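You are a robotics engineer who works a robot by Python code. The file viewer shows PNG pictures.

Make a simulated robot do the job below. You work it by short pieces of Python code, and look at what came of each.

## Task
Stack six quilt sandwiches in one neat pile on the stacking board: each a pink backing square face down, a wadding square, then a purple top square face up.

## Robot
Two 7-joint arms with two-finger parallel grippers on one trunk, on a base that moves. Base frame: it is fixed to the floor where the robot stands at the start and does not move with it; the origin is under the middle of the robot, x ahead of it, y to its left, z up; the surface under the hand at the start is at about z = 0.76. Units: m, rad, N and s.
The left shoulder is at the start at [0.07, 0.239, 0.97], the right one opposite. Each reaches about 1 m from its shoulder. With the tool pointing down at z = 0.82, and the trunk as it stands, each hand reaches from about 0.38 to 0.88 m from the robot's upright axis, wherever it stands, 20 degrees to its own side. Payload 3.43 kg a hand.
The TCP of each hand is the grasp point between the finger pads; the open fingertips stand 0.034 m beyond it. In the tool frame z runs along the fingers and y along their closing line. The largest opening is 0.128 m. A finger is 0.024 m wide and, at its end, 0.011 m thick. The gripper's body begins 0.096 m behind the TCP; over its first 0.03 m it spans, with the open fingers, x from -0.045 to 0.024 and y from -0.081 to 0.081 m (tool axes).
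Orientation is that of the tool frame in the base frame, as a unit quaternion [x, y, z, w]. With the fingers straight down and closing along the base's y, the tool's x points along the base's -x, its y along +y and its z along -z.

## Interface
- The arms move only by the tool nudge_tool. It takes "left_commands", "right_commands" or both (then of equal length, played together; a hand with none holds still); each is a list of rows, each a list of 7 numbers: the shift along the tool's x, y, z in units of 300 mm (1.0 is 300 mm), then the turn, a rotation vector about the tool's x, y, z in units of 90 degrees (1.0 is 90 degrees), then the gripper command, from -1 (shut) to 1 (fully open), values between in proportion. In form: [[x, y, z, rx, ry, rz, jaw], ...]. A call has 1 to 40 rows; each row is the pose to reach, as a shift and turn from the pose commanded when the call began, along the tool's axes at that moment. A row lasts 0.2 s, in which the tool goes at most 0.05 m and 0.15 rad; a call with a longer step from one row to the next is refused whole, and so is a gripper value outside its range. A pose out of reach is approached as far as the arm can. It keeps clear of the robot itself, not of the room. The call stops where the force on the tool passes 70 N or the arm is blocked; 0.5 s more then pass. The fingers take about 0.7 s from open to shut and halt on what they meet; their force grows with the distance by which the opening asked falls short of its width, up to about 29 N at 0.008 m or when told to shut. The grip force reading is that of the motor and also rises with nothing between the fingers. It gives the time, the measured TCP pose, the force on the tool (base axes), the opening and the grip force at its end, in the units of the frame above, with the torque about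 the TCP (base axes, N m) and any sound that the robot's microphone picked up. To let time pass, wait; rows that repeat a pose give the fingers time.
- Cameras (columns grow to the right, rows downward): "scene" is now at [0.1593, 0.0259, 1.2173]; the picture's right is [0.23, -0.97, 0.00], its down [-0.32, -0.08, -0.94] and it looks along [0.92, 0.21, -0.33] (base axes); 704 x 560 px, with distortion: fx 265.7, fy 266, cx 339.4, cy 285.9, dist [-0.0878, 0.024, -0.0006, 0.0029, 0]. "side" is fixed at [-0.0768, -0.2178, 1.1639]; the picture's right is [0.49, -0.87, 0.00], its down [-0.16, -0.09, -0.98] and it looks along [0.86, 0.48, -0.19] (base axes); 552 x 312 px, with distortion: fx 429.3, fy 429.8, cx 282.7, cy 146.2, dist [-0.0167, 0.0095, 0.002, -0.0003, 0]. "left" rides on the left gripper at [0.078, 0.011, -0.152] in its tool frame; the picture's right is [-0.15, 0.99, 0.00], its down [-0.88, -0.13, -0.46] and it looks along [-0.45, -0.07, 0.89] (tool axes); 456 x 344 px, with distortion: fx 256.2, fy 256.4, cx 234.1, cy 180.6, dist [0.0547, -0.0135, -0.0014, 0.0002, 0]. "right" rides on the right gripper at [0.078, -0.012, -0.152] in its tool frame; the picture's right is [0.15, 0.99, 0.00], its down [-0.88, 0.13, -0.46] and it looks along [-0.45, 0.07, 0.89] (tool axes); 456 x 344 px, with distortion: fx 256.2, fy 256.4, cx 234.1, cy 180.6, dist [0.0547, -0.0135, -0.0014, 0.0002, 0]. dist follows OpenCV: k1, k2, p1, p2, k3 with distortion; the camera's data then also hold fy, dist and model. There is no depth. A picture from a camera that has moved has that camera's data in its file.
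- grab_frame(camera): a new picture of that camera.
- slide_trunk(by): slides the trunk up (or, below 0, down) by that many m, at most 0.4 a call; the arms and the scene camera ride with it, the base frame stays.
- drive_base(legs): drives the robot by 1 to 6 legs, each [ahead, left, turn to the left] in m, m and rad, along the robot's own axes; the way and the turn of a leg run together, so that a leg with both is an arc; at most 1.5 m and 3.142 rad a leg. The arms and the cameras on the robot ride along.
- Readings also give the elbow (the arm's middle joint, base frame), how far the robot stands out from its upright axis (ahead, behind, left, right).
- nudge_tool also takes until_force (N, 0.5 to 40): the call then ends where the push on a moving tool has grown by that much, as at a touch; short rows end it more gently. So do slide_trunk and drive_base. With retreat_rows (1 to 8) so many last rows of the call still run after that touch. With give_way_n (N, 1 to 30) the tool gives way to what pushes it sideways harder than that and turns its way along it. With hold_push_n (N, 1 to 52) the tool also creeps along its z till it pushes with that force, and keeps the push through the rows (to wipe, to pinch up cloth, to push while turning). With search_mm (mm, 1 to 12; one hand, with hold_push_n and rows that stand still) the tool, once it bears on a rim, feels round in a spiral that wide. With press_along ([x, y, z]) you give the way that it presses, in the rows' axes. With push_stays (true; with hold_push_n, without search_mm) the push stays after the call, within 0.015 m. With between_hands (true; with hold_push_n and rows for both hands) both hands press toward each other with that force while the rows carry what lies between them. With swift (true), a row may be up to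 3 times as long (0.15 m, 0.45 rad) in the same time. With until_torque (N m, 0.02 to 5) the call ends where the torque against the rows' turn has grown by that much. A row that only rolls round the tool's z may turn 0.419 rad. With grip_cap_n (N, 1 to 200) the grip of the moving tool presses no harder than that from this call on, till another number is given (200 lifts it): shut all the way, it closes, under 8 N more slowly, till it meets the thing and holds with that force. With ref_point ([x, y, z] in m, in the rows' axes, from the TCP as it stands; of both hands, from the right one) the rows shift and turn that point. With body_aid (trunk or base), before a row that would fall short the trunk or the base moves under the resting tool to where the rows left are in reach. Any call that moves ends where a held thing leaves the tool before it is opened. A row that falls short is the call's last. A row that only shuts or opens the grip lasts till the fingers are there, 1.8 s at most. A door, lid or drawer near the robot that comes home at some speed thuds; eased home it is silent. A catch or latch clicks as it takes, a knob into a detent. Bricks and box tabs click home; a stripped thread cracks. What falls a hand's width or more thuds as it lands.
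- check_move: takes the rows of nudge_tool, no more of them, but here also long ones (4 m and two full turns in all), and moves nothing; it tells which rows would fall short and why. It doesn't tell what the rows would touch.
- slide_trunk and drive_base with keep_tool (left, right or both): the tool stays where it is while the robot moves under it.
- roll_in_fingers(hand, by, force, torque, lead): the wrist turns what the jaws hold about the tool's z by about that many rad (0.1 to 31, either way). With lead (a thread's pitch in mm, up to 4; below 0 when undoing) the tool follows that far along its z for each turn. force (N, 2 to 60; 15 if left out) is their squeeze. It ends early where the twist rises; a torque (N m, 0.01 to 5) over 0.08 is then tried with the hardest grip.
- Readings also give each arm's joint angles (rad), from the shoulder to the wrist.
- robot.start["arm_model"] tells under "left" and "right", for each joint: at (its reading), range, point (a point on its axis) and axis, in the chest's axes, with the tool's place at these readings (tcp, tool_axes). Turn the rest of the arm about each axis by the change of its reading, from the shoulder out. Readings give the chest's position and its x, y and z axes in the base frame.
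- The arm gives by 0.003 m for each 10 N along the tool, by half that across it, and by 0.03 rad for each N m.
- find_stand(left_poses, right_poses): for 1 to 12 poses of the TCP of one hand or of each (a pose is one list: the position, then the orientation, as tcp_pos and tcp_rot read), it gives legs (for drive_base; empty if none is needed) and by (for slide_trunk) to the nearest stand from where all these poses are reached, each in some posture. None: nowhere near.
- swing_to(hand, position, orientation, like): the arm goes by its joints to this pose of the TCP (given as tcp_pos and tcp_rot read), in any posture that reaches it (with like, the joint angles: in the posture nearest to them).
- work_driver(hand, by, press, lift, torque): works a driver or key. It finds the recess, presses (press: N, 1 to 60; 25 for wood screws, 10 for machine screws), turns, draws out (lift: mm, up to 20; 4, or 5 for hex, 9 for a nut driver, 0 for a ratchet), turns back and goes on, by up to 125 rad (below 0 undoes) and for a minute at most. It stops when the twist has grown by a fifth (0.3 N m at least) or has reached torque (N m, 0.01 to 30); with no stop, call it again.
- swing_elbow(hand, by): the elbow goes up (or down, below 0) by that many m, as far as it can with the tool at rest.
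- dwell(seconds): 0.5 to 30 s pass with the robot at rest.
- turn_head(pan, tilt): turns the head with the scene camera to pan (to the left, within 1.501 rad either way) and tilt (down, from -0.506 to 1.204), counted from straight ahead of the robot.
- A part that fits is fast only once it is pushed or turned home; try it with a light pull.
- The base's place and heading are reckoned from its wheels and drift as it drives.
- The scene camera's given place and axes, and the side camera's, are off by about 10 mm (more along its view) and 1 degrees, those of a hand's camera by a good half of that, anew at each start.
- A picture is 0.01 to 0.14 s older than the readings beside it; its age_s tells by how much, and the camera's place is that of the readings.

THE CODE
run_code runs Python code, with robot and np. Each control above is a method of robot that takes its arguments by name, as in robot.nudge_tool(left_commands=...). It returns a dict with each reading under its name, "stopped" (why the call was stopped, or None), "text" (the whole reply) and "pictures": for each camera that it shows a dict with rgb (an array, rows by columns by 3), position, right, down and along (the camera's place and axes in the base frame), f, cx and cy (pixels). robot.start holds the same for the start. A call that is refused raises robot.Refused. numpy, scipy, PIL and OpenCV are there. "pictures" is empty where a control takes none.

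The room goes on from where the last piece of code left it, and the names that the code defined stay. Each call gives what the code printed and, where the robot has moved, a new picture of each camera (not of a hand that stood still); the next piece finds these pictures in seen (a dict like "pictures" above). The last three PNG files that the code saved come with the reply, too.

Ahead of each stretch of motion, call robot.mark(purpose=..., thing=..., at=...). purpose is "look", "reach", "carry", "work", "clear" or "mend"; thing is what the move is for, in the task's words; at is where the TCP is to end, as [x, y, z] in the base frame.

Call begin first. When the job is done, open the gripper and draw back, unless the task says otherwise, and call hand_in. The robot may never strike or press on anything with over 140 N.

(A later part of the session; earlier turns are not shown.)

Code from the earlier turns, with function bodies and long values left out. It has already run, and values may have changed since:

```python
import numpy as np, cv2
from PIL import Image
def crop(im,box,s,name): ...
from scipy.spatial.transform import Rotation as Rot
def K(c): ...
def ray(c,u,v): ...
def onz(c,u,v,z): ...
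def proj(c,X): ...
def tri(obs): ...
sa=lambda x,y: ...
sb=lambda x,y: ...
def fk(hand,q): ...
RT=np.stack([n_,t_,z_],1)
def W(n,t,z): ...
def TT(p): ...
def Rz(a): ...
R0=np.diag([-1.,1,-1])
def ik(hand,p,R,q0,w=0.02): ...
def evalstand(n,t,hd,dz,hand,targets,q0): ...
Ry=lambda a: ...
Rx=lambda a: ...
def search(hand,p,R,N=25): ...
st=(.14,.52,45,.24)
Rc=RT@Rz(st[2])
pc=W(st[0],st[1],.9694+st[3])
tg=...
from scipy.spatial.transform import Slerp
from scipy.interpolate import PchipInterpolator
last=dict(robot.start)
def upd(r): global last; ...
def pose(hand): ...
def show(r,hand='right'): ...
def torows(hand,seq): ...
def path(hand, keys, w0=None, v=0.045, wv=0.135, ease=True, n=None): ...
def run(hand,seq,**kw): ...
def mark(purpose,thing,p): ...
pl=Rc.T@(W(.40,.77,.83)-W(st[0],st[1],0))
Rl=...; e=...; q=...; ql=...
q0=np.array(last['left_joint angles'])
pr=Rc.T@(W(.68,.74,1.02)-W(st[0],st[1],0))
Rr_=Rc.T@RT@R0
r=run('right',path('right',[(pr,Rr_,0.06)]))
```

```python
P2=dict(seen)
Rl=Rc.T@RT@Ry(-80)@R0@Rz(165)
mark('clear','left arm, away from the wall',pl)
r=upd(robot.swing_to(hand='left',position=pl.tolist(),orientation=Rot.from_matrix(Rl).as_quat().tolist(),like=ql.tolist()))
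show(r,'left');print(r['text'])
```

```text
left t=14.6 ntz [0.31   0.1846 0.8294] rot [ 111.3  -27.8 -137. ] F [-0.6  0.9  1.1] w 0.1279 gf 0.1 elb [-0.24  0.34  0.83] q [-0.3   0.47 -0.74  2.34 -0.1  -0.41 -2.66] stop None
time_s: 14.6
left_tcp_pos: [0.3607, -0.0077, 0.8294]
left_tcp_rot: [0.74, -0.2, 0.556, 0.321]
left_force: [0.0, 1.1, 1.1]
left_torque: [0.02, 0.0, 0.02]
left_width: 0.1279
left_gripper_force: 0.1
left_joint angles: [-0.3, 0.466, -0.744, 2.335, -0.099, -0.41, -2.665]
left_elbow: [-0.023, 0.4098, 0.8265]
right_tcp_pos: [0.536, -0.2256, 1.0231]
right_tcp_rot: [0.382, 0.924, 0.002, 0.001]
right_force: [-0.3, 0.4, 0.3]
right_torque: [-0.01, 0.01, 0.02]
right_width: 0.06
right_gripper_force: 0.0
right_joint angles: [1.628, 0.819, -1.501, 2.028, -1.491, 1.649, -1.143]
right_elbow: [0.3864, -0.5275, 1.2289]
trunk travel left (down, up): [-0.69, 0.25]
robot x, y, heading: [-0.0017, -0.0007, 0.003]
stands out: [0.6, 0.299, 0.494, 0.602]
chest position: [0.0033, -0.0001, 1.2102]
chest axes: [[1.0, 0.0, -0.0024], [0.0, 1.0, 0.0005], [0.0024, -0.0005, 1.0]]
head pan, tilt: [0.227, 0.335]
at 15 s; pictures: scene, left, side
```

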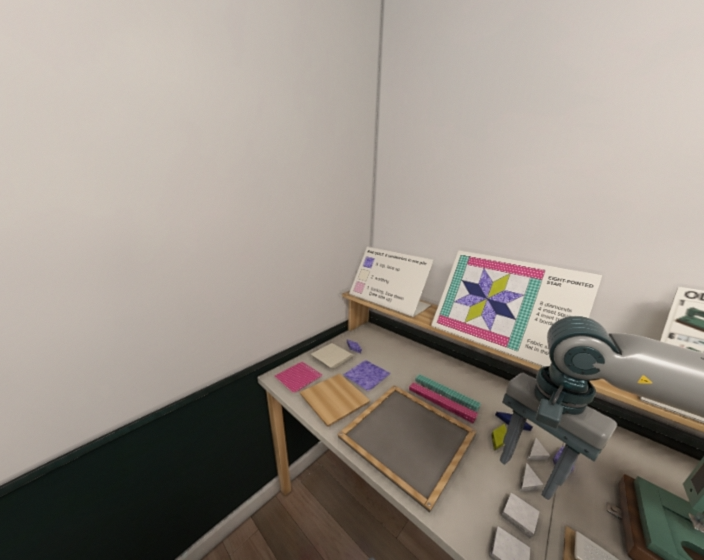

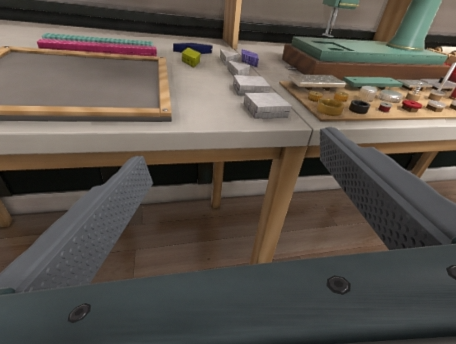

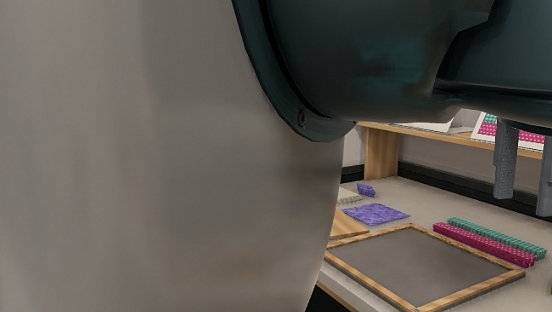

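```python
mark('reach','pink backing square',W(.68,.74,1.02))
th=np.radians(13)-0.003
d=Rz(-np.degrees(0.003+th/2))@(W(st[0],st[1],0)-np.array([-.0017,-.0007,0]))/np.sinc(th/2/np.pi)
r=upd(robot.drive_base(legs=[[float(d[0]),float(d[1]),float(th)]]));show(r);show(r,'left');print(r['robot x, y, heading'],r['stopped'])
mark('look','piles and stacking board',pose('right')[0])
r=upd(robot.turn_head(pan=-0.45,tilt=0.85));print(r['text'])
```

```text
right t=18.4 ntz [0.6714 0.7381 1.0238] rot [0.1 0.  0.7] F [-0.7 -0.1 -0.1] w 0.06 gf 0.1 elb [0.78 0.42 1.23] q [ 1.63  0.82 -1.5   2.03 -1.49  1.65 -1.14] stop None
left t=18.4 ntz [0.3922 0.7675 0.8303] rot [ 107.6  -13.6 -128.4] F [-0.7 -0.6 -0.5] w 0.1279 gf 0.0 elb [-0.18  0.79  0.83] q [-0.3   0.47 -0.74  2.34 -0.1  -0.41 -2.66] stop None
[0.3844, 0.3663, 0.235] None
time_s: 19.9
left_tcp_pos: [0.7394, 0.4432, 0.8302]
left_tcp_rot: [0.759, -0.11, 0.59, 0.253]
left_force: [-0.2, 0.2, 0.2]
left_torque: [0.02, 0.03, 0.0]
left_width: 0.1279
left_gripper_force: 0.1
left_joint angles: [-0.302, 0.466, -0.744, 2.337, -0.101, -0.412, -2.665]
left_elbow: [0.2689, 0.7615, 0.8261]
right_tcp_pos: [0.9607, 0.2702, 1.0237]
right_tcp_rot: [0.27, 0.963, 0.001, 0.0]
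right_force: [0.0, -0.7, -0.4]
right_torque: [0.04, 0.01, 0.01]
right_width: 0.06
right_gripper_force: 0.1
right_joint angles: [1.628, 0.817, -1.501, 2.026, -1.489, 1.651, -1.143]
right_elbow: [0.8837, -0.0613, 1.2304]
trunk travel left (down, up): [-0.69, 0.25]
robot x, y, heading: [0.3844, 0.3663, 0.235]
stands out: [0.6, 0.299, 0.494, 0.601]
chest position: [0.389, 0.3651, 1.2099]
chest axes: [[0.9726, 0.2326, -0.0024], [-0.2326, 0.9726, 0.0005], [0.0024, 0.0, 1.0]]
head pan, tilt: [-0.452, 0.848]
at 20 s; pictures: scene, right, left, side
```

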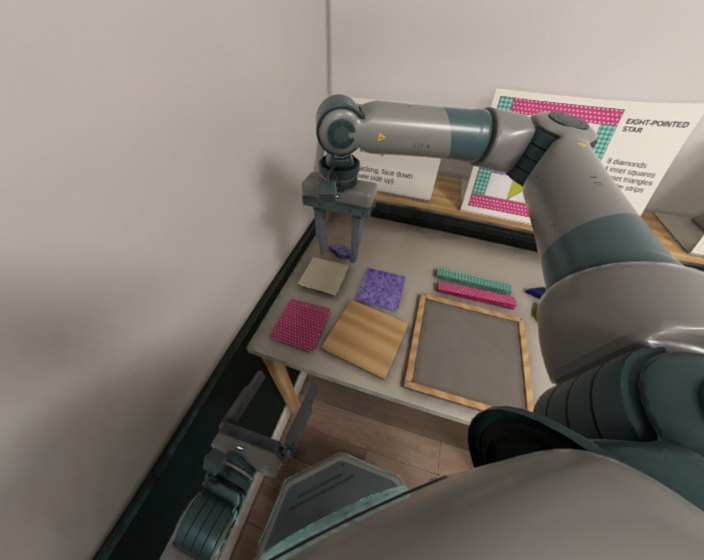

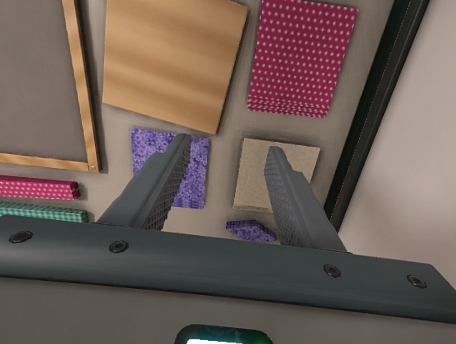

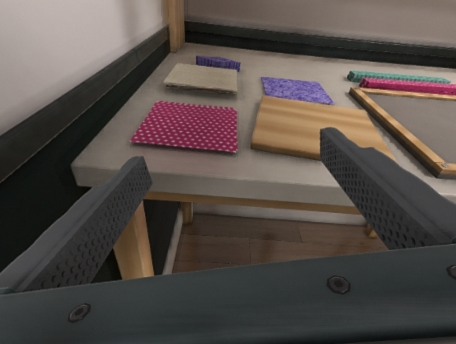

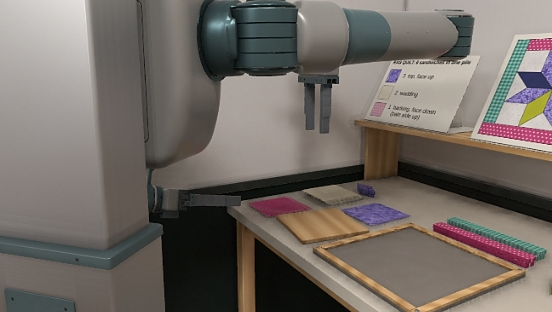

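```python
def grab(cam,n=1):
    ims=[]
    for i in range(n):
        r=robot.grab_frame(camera=cam);c=r['pictures'][cam];ims.append(c['rgb'].astype(float))
    c=dict(c);c['rgb']=np.mean(ims,0).round().astype(np.uint8);return c
P3={k:grab(k,4) for k in ['right','left','scene']}
crop(P3['right']['rgb'],(90,0,400,250),4,'a.png')
crop(P3['left']['rgb'],(110,40,400,190),5,'b.png')
crop(P3['scene']['rgb'],(240,230,430,390),6,'c.png')
print({k:TT(v['position']) for k,v in P3.items()})
```

```text
{'right': array([0.5961, 0.7256, 1.176 ]), 'left': array([0.2551, 0.7742, 0.9332]), 'scene': array([0.2549, 0.5822, 1.4063])}
at 20 s; pictures: a.png, b.png, c.png
```

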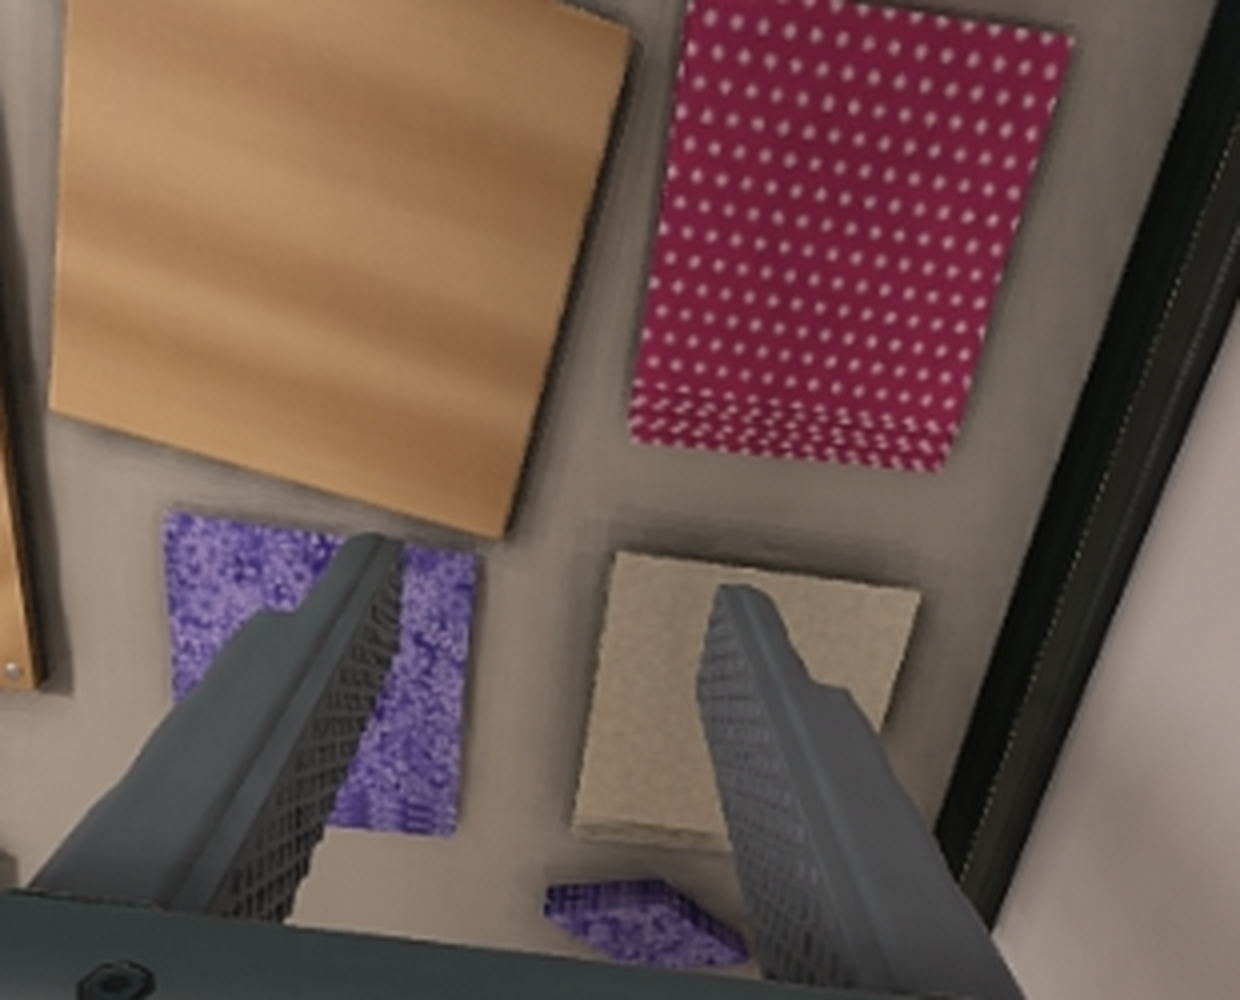

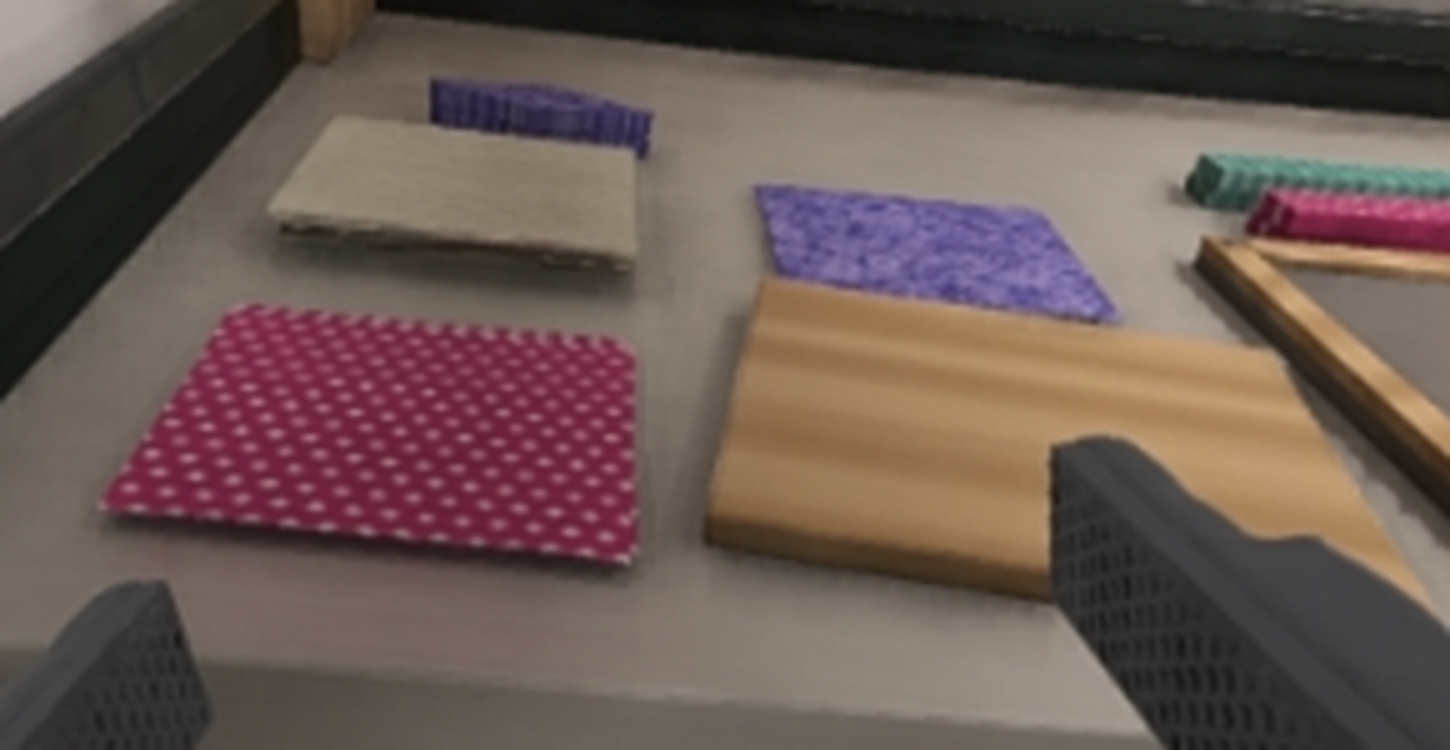

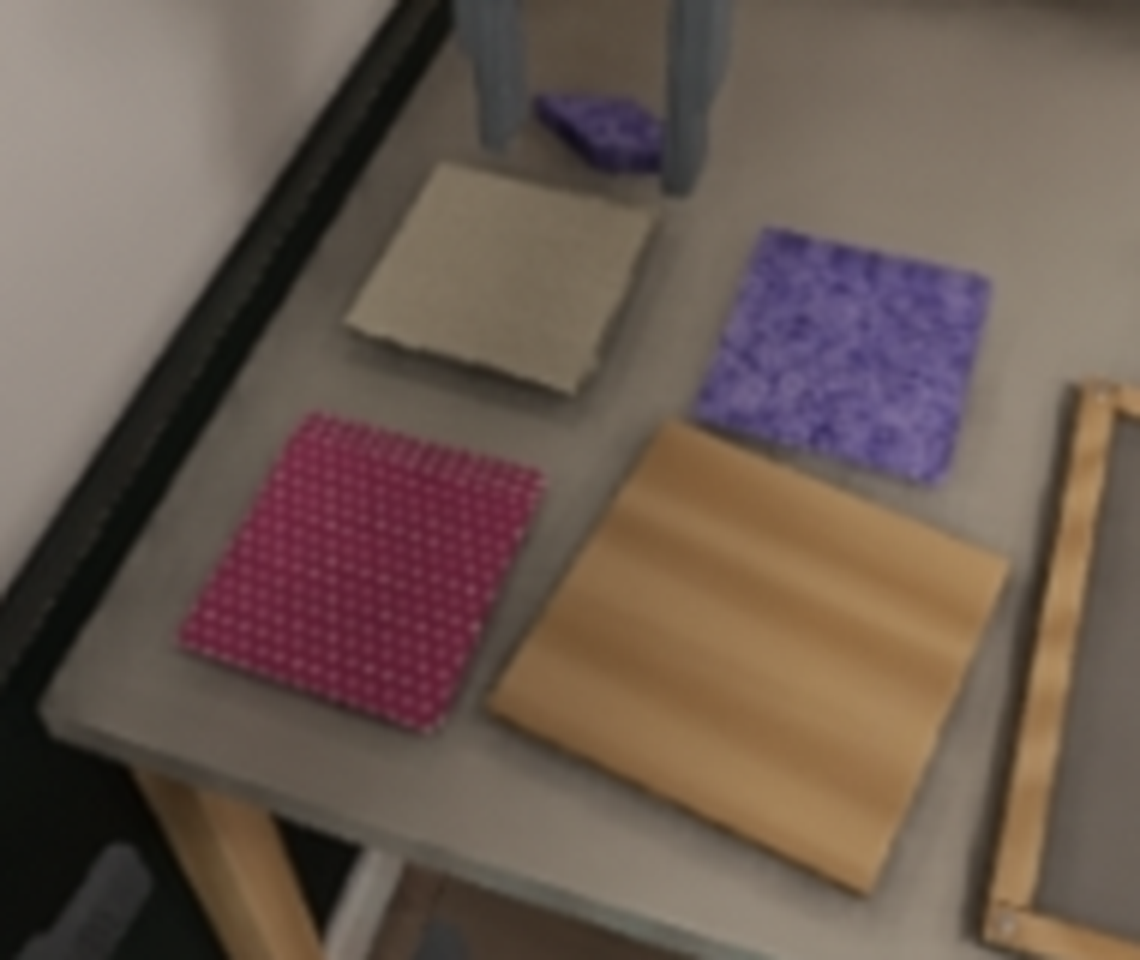

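```python
ra=lambda x,y:(P3['right'],90+x/4-.5,y/4-.5)
la=lambda x,y:(P3['left'],110+x/5-.5,40+y/5-.5)
sc=lambda x,y:(P3['scene'],240+x/6-.5,230+y/6-.5)
F={'pink NL':[ra(1075,36),la(100,508),sc(178,640)],'pink NR':[la(635,563),sc(432,735)],'pink FRbottom':[ra(628,440),la(632,340),sc(547,470)],'pink FLbottom':[ra(942,473),la(238,303),sc(310,410)],
'wad NL':[ra(921,591),la(267,208),sc(345,320)],'wad NR':[ra(617,550),la(637,255),sc(575,394)],'wad FR top':[ra(574,820),la(636,150),sc(655,212)],
'pur NR':[ra(165,508),la(1120,320),sc(940,487)],'pur NL':[ra(477,553),sc(693,412)],'pur FL':[ra(455,836),la(754,184),sc(765,226)],
'b FL':[ra(502,538),la(762,281),sc(670,420)],'b FR':[ra(50,408),la(1275,352),sc(1010,560)],'b NL':[ra(632,32),la(707,513),sc(490,700)],'b NR':[sc(868,888)]}
for k,o in F.items():
    s=''
    if len(o)>1:
        X,e=tri(o);s=f'{TT(X)} {e}'
    print(k,s,[TT(onz(*a,.765))[:2].round(3) for a in o])
crop(P3['right']['rgb'],(235,80,345,130),12,'a.png')
crop(P3['left']['rgb'],(150,50,260,110),12,'b.png')
crop(P3['left']['rgb'],(120,110,270,170),10,'c.png')
```

```text
pink NL [0.5324 0.8854 0.7707] [0.0079, 0.0063, 0.0086] [array([0.528, 0.88 ]), array([0.535, 0.893]), array([0.544, 0.892])]
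pink NR [0.5402 0.761  0.7641] [0.0012, 0.0012] [array([0.538, 0.76 ]), array([0.54 , 0.762])]
pink FRbottom [0.6803 0.7616 0.7707] [0.0062, 0.0043, 0.0077] [array([0.676, 0.759]), array([0.685, 0.764]), array([0.693, 0.766])]
pink FLbottom [0.6752 0.8898 0.7679] [0.0083, 0.0061, 0.009] [array([0.67 , 0.884]), array([0.675, 0.896]), array([0.688, 0.895])]
wad NL [0.7204 0.8901 0.7857] [0.0097, 0.0064, 0.0113] [array([0.719, 0.891]), array([0.773, 0.91 ]), array([0.751, 0.904])]
wad NR [0.7198 0.7624 0.7853] [0.0056, 0.0037, 0.007] [array([0.721, 0.762]), array([0.774, 0.764]), array([0.744, 0.769])]
wad FR top [0.8492 0.7648 0.7875] [0.0087, 0.0042, 0.0106] [array([0.853, 0.765]), array([0.929, 0.767]), array([0.886, 0.772])]
pur NR [0.7335 0.5811 0.7761] [0.0049, 0.0019, 0.006] [array([0.732, 0.579]), array([0.763, 0.57 ]), array([0.749, 0.578])]
pur NL [0.72   0.7034 0.8045] [0.004, 0.004] [array([0.731, 0.705]), array([0.753, 0.708])]
pur FL [0.8759 0.7097 0.772 ] [0.0081, 0.0031, 0.0099] [array([0.871, 0.71 ]), array([0.895, 0.71 ]), array([0.896, 0.71 ])]
b FL [0.7242 0.7156 0.7798] [0.0057, 0.0038, 0.0073] [array([0.723, 0.714]), array([0.761, 0.714]), array([0.744, 0.717])]
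b FR [0.6995 0.541  0.7818] [0.005, 0.0016, 0.0052] [array([0.7  , 0.538]), array([0.746, 0.515]), array([0.717, 0.537])]
b NL [0.5529 0.7397 0.7769] [0.0052, 0.0043, 0.0058] [array([0.548, 0.736]), array([0.568, 0.741]), array([0.565, 0.744])]
b NR  [array([0.536, 0.564])]
at 20 s; pictures: a.png, b.png, c.png
```

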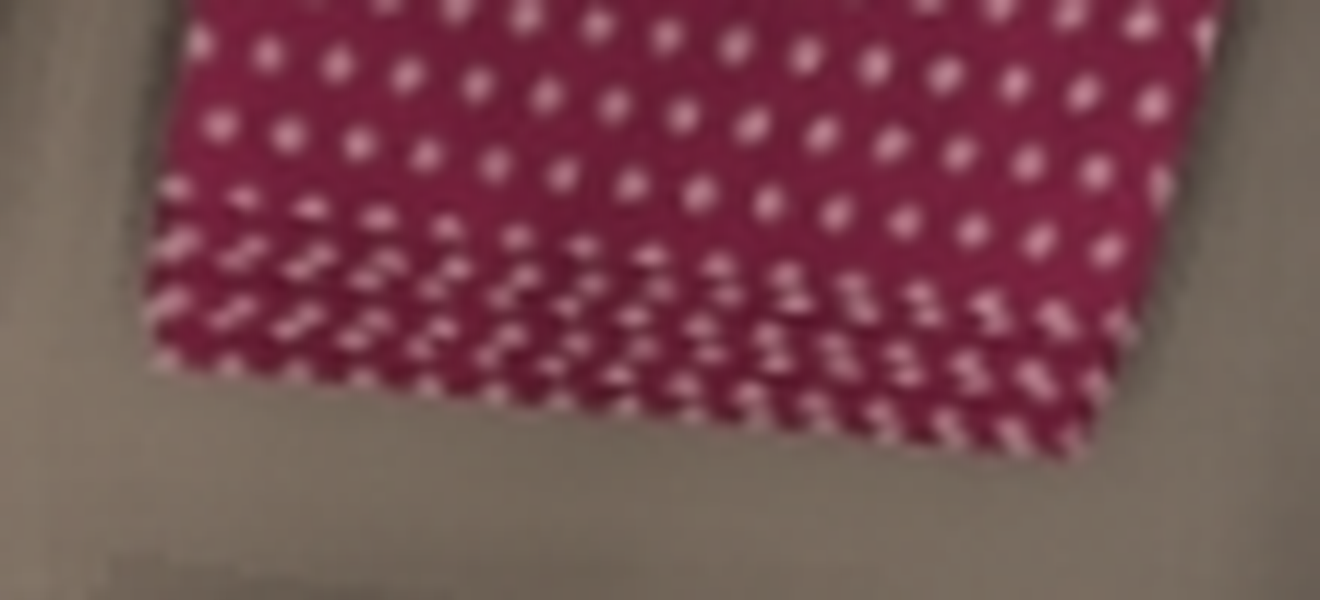

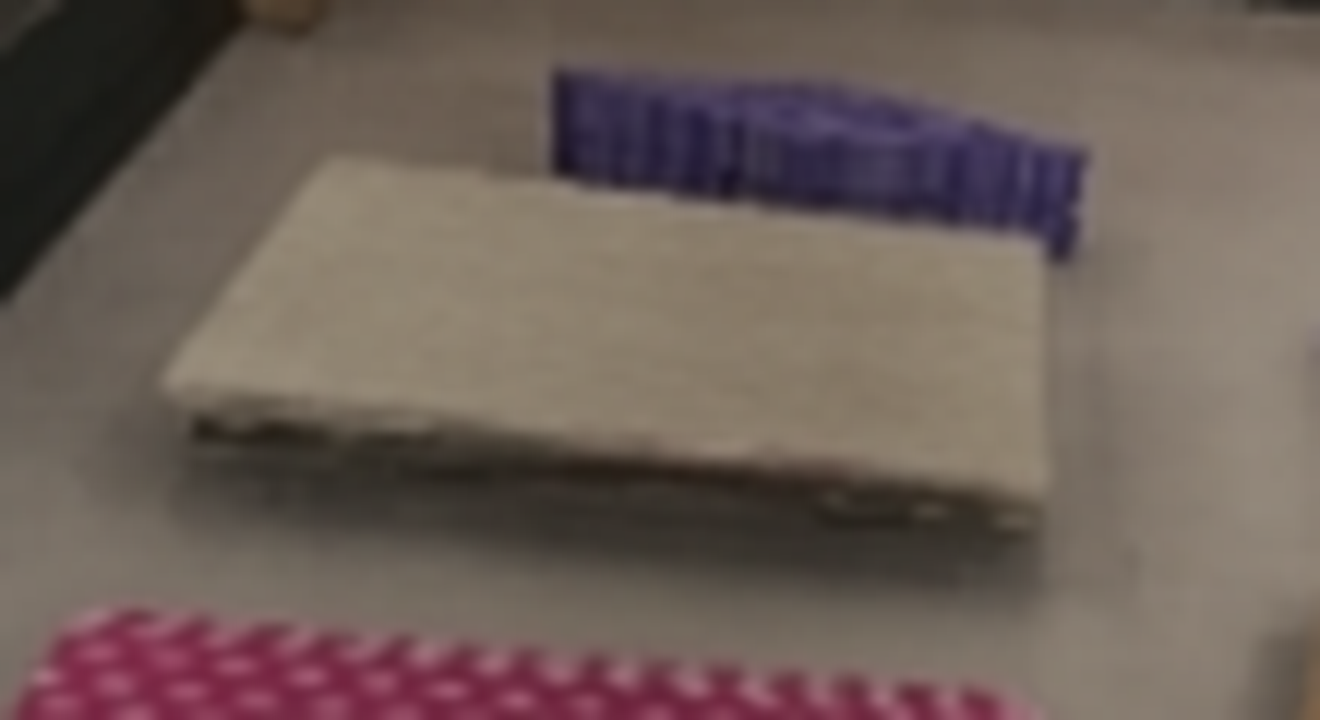

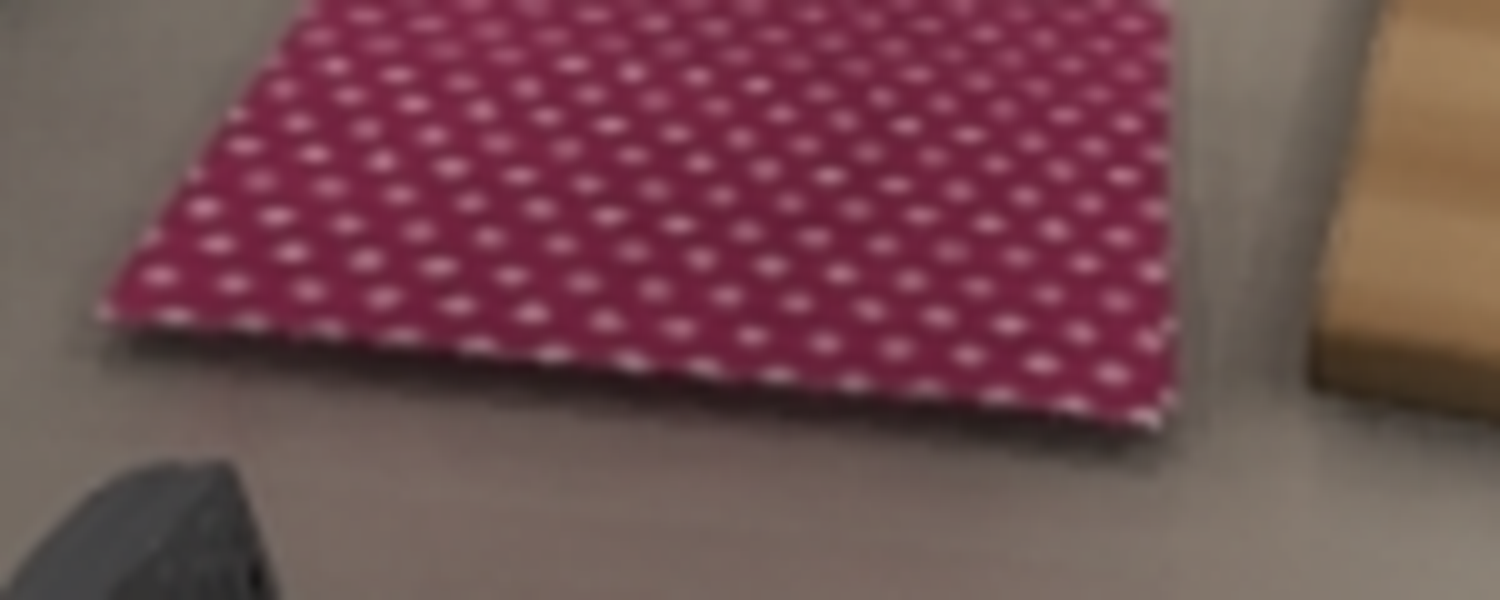

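```python
def line_tz(obs):
    Am=[];b=[]
    for c,u,v in obs:
        d=TT(ray(c,u,v));p=TT(c['position']);nn=np.array([d[2],-d[1]]);nn/=np.linalg.norm(nn);Am.append(nn);b.append(nn@p[1:])
    x=np.linalg.lstsq(np.array(Am),np.array(b),rcond=None)[0];return x,np.array(Am)@x-b
print('table end',line_tz([ra(1215,0),ra(935,830),la(0,395),la(300,60)]))
print('rail/wall',line_tz([ra(1240,290),ra(995,925),la(0,120),la(150,0)]))
print('rail front',line_tz([ra(1240,130),ra(955,900),la(0,190),la(255,0)]))
print('table front',TT(onz(*la(0,645),.762)),TT(onz(*la(1110,730),.762)))
crop(P3['right']['rgb'],(140,115,320,260),7,'a.png')
c=P3['right'];p,R=pose('right')
for y in (.03,-.03):
    for x in (.012,-.012): print(x,y,proj(c,p+R@[x,y,.034]),proj(c,p+R@[x,y*41/30,.034]))
```

```text
table end (array([0.9097, 0.7998]), array([-0.0049,  0.0057, -0.0042,  0.0034]))
rail/wall (array([0.9298, 0.8376]), array([-0.0039,  0.0043, -0.0035,  0.0031]))
rail front (array([0.9138, 0.8319]), array([-0.0038,  0.0039, -0.0011,  0.0009]))
table front [0.4791 0.8947 0.762 ] [0.4913 0.6486 0.762 ]
0.012 0.03 [[275.7228 150.4231]] [[289.7519 152.3306]]
-0.012 0.03 [[269.2506 178.1392]] [[282.548  179.8776]]
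0.012 -0.03 [[197.6863 139.5611]] [[182.9772 137.466 ]]
-0.012 -0.03 [[195.3214 168.4   ]] [[181.4036 166.5525]]
at 20 s; pictures: a.png
```

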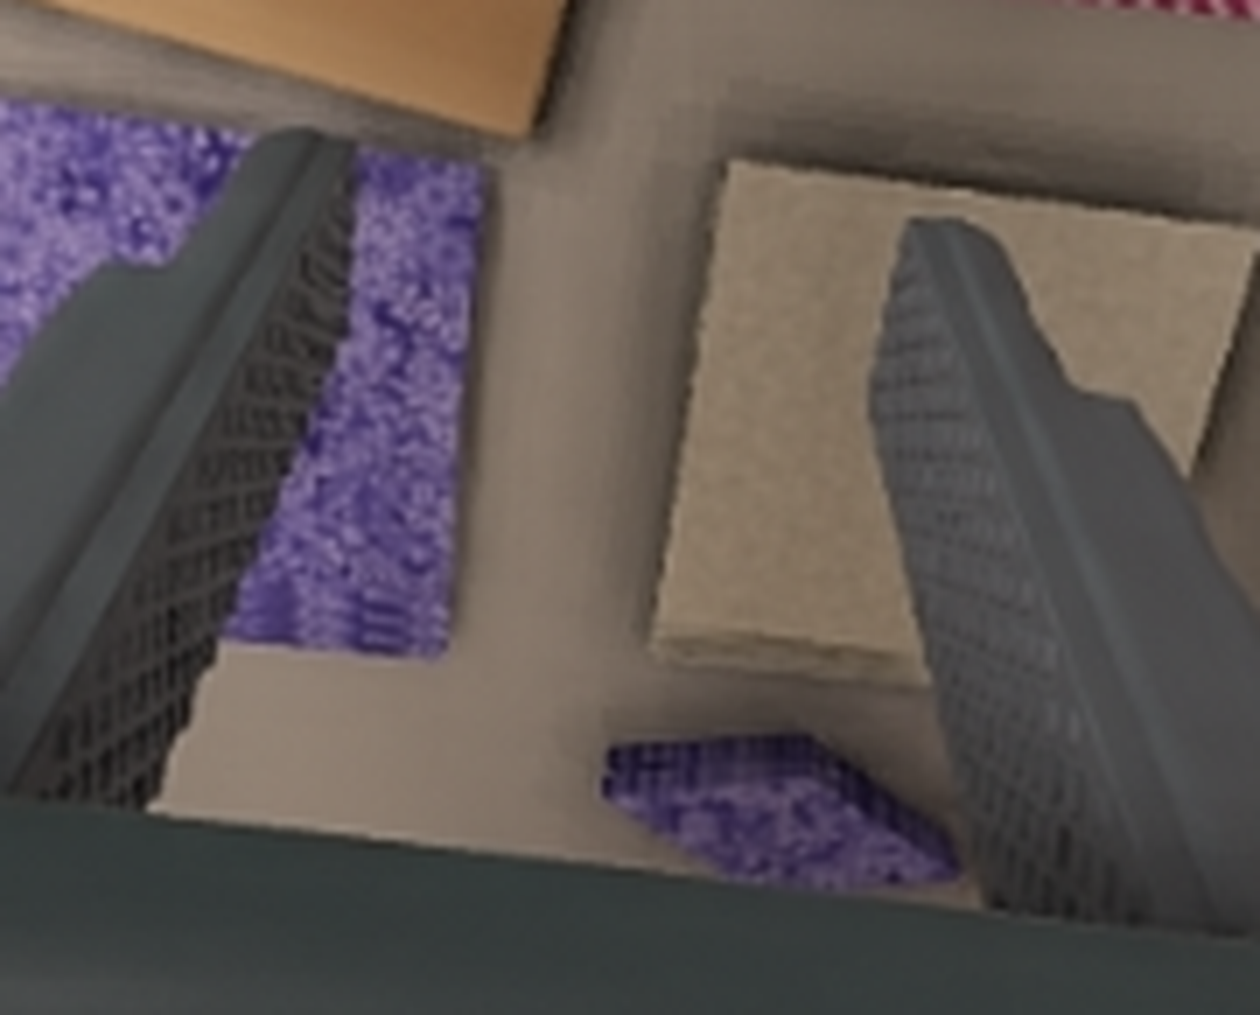

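```python
crop(P3['scene']['rgb'],(180,180,360,440),5,'a.png')
crop(P3['left']['rgb'],(0,0,230,230),5,'b.png')
crop(P3['right']['rgb'],(300,0,456,260),4,'c.png')
```

```text
at 20 s; pictures: a.png, b.png, c.png
```

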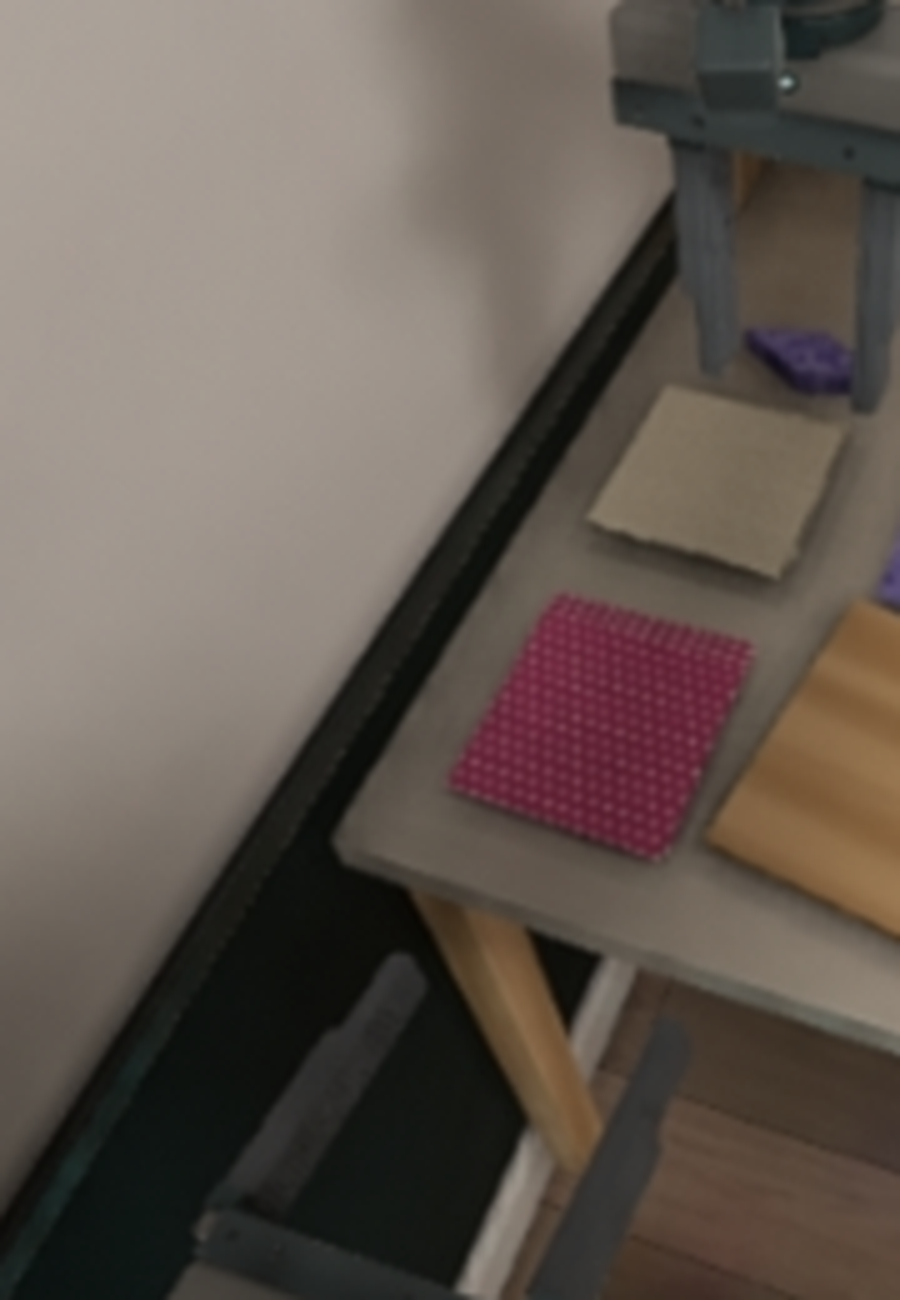

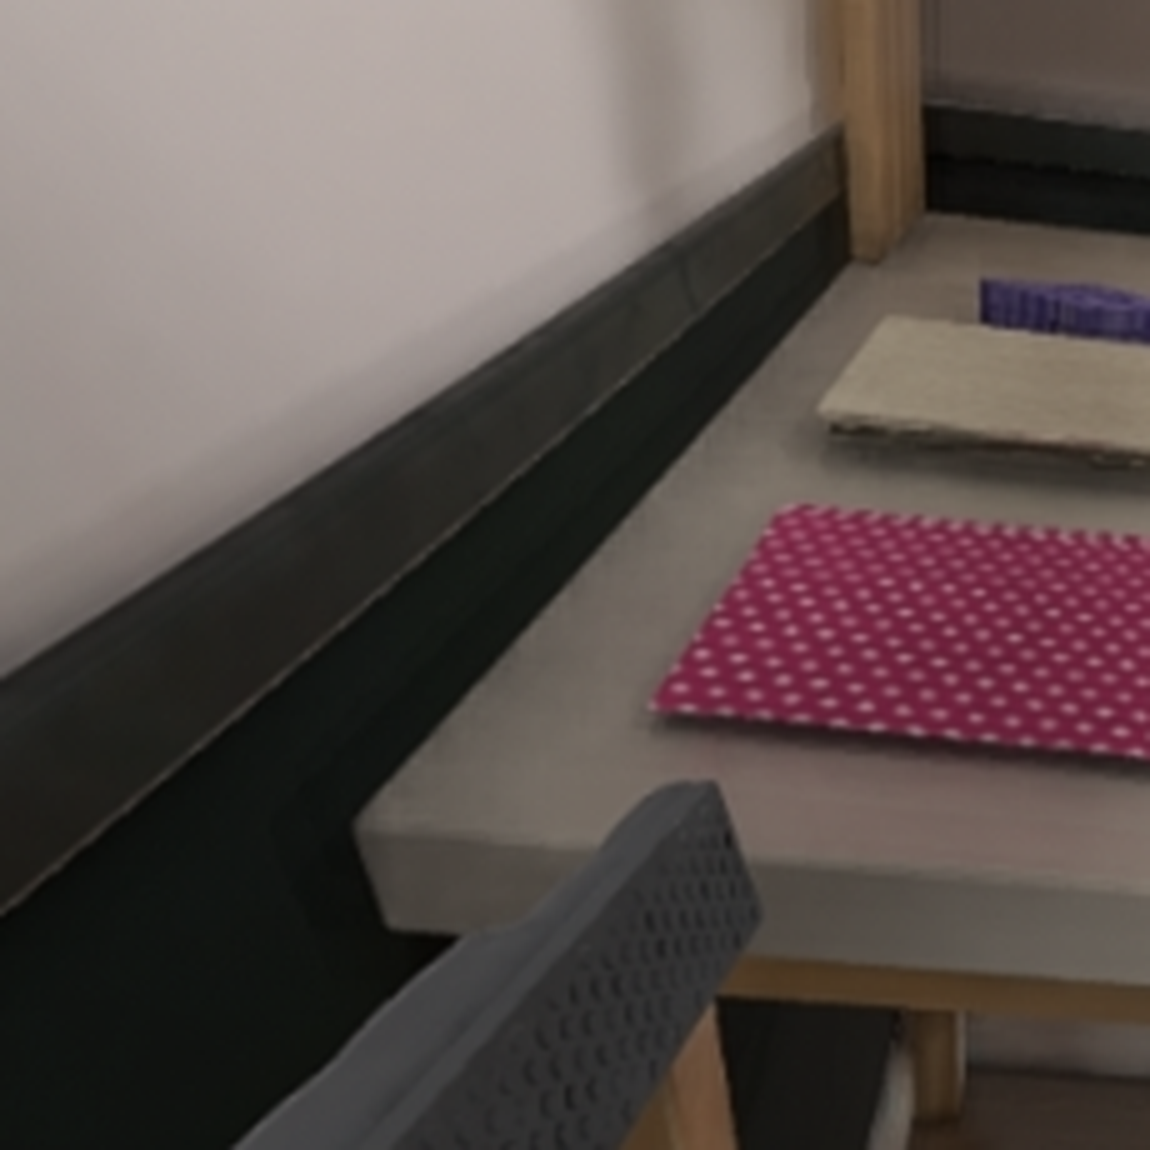

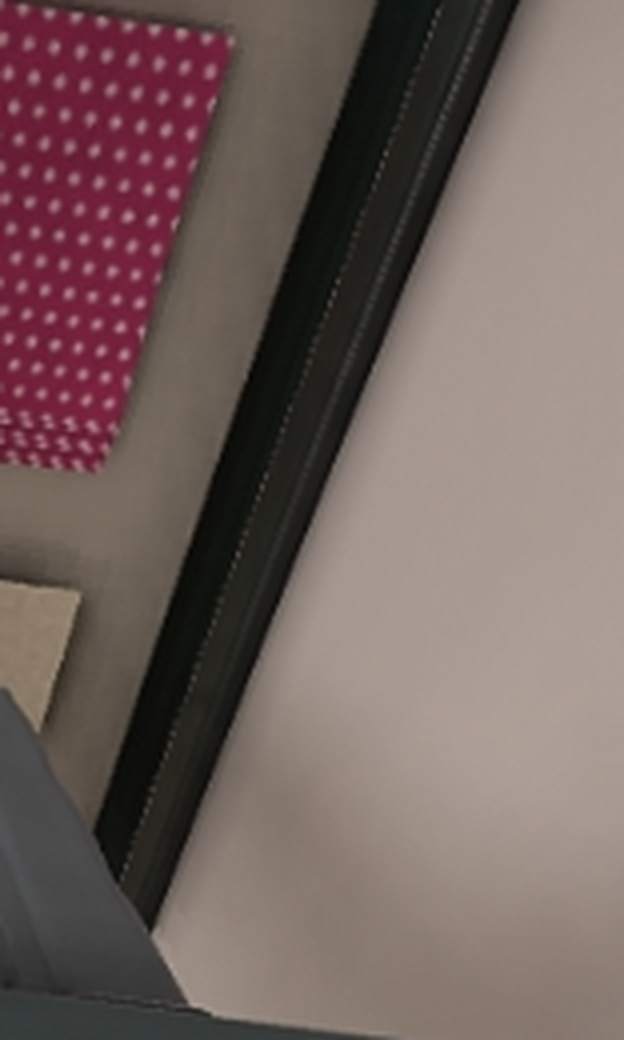

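```python
def plane_tz(a,b,n0=0.6):
    c=a[0];N=np.cross(TT(ray(*a)),TT(ray(*b)));p=TT(c['position'])
    k=np.linalg.norm(N[1:]);return N[1:]/k,(N@p-N[0]*n0)/k
s2=lambda x,y:(P3['scene'],180+x/5-.5,180+y/5-.5)
l2=lambda x,y:(P3['left'],x/5-.5,y/5-.5)
r2=lambda x,y:(P3['right'],300+x/4-.5,y/4-.5)
end=[(s2(335,835),s2(680,285)),(l2(355,818),l2(850,262)),(r2(377,0),r2(95,830))]
rail=[(s2(0,1225),s2(670,192)),(l2(0,680),l2(840,122)),(r2(520,0),r2(153,925))]
off=[]
for e in end:
    N,d=plane_tz(*e);off.append((d-N[1]*.762)/N[0])
print('table end t',off)
Am=[];b=[]
for e,o in zip(rail,off):
    N,d=plane_tz(*e);Am.append(N);b.append(d-N[0]*(o-off[2]))
x=np.linalg.lstsq(np.array(Am),np.array(b),rcond=None)[0];print(x,np.array(Am)@x-b)
```

```text
table end t [np.float64(0.9378256871810808), np.float64(0.9390945550931888), np.float64(0.9262273331133497)]
[0.9387 0.8184] [ 0.0009 -0.     -0.0009]
at 20 s; pictures: none, as the robot has not moved
```

```python
def RW(yaw=0,M=np.eye(3)): return RT@M@Rz(yaw)@R0
tgt=W(.600,.787,.86)
mark('reach','pink backing square',tgt)
r=run('right',path('right',[(tgt,RW(2),0.032)]))
P4={k:grab(k,4) for k in ['right','left']}
crop(P4['right']['rgb'],(0,0,456,260),3,'a.png')
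```

```text
right t=21.9 ntz [0.6002 0.7875 0.8575] rot [ 0.1 -0.1  1.7] F [0.3 1.2 0.4] w 0.0317 gf 0.0 elb [0.77 0.5  1.14] q [ 1.37  0.62 -1.64  2.   -1.8   1.47 -0.99] stop None
at 22 s; pictures: scene, right, side, a.png
```

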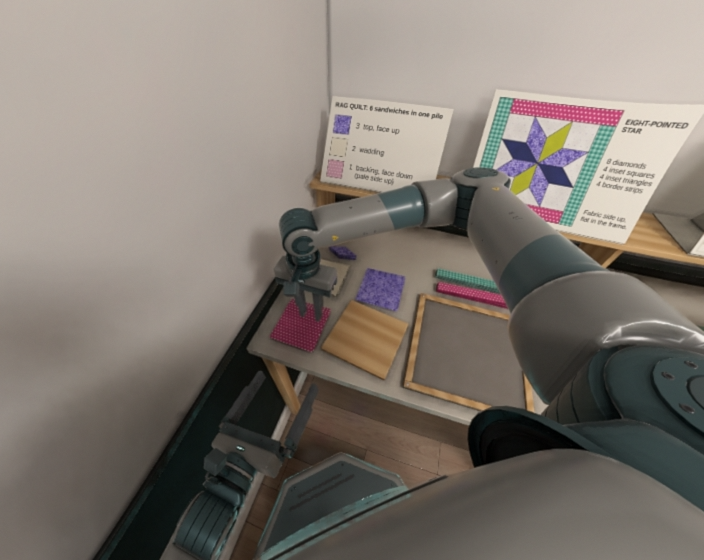

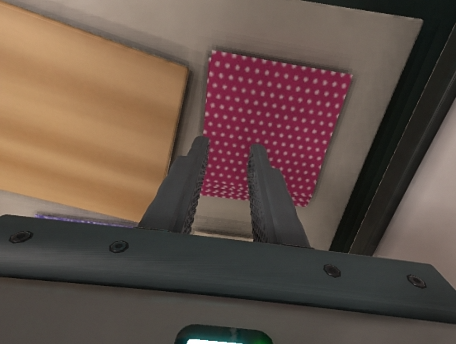

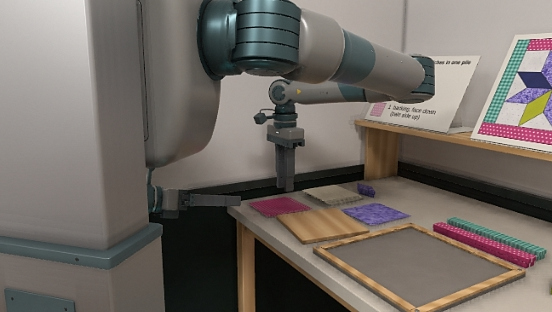

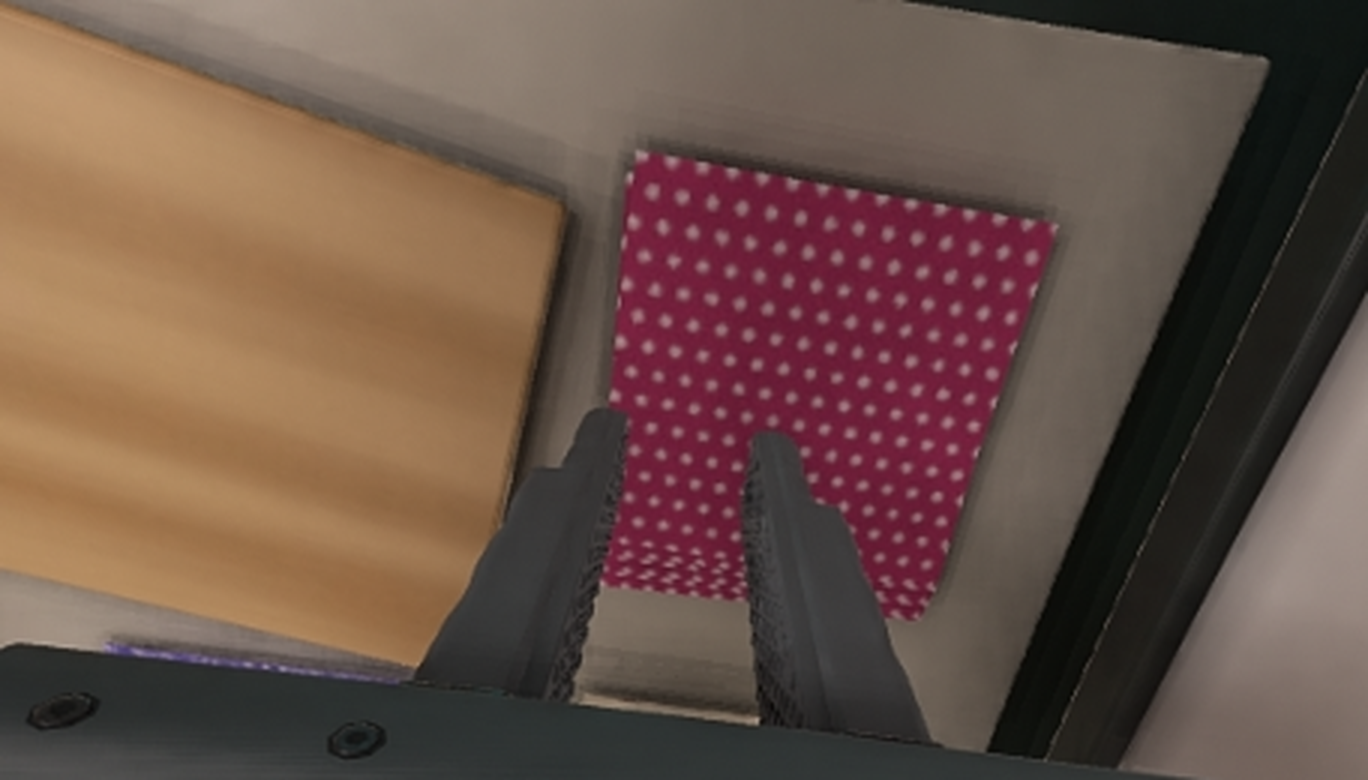

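```python
from scipy import ndimage as ndi
from scipy.spatial import cKDTree
def dots(c,poly):
    im=c['rgb'].astype(float);g=im[...,1]
    m=np.zeros(g.shape,np.uint8);cv2.fillPoly(m,[np.array(poly,np.int32)],1)
    d=ndi.gaussian_filter(g,0.8)-ndi.gaussian_filter(g,2.5)
    pk=(d==ndi.maximum_filter(d,5))&(d>8)&(m>0)
    out=[]
    for v,u in zip(*np.nonzero(pk)):
        w=np.clip(d[v-2:v+3,u-2:u+3],0,None);yy,xx=np.mgrid[-2:3,-2:3]
        out.append((u+(w*xx).sum()/w.sum(),v+(w*yy).sum()/w.sum()))
    return np.array(out)
d3=dots(P3['right'],[(266,3),(290,3),(353,13),(329,97),(254,92)])
d4=dots(P4['right'],[(215,56),(346,79),(314,188),(290,184),(282,162),(270,160),(264,138),(243,138),(243,176),(212,174)])
X3=np.array([TT(onz(P3['right'],u,v,.768)) for u,v in d3]);X4=np.array([TT(onz(P4['right'],u,v,.768)) for u,v in d4])
import matplotlib;matplotlib.use('Agg');import matplotlib.pyplot as plt
plt.figure(figsize=(9,9));plt.plot(X3[:,1],X3[:,0],'r.');plt.plot(X4[:,1],X4[:,0],'b.');plt.axis('equal');plt.savefig('a.png');plt.close()
print(TT(onz(P3['right'],*ra(1075,36)[1:],.768)),TT(onz(P4['right'],1058/3-.5,223/3-.5,.768)),TT(onz(P4['right'],637/3-.5,150/3-.5,.768)))
crop(P4['right']['rgb'],(170,120,300,200),10,'b.png')
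```

```text
Traceback (most recent call last):
  File "code18", line 17, in <module>
    import matplotlib;matplotlib.use('Agg');import matplotlib.pyplot as plt
    ^^^^^^^^^^^^^^^^^
ModuleNotFoundError: No module named 'matplotlib'
at 22 s; pictures: none, as the robot has not moved
```

```python
im=np.full((900,900,3),255,np.uint8)
for X,col in((X3,(255,0,0)),(X4,(0,0,255))):
    for p in X: cv2.circle(im,(int((0.9-p[1])*6000),int((0.67-p[0])*6000)),4,col,-1)
Image.fromarray(im).save('a.png')
print(TT(onz(P3['right'],*ra(1075,36)[1:],.768)),TT(onz(P4['right'],1058/3-.5,223/3-.5,.768)),TT(onz(P4['right'],637/3-.5,150/3-.5,.768)))
crop(P4['right']['rgb'],(170,120,300,200),10,'b.png')
```

```text
[0.5284 0.8792 0.768 ] [0.527  0.8803 0.768 ] [0.5294 0.7575 0.768 ]
at 22 s; pictures: a.png, b.png
```

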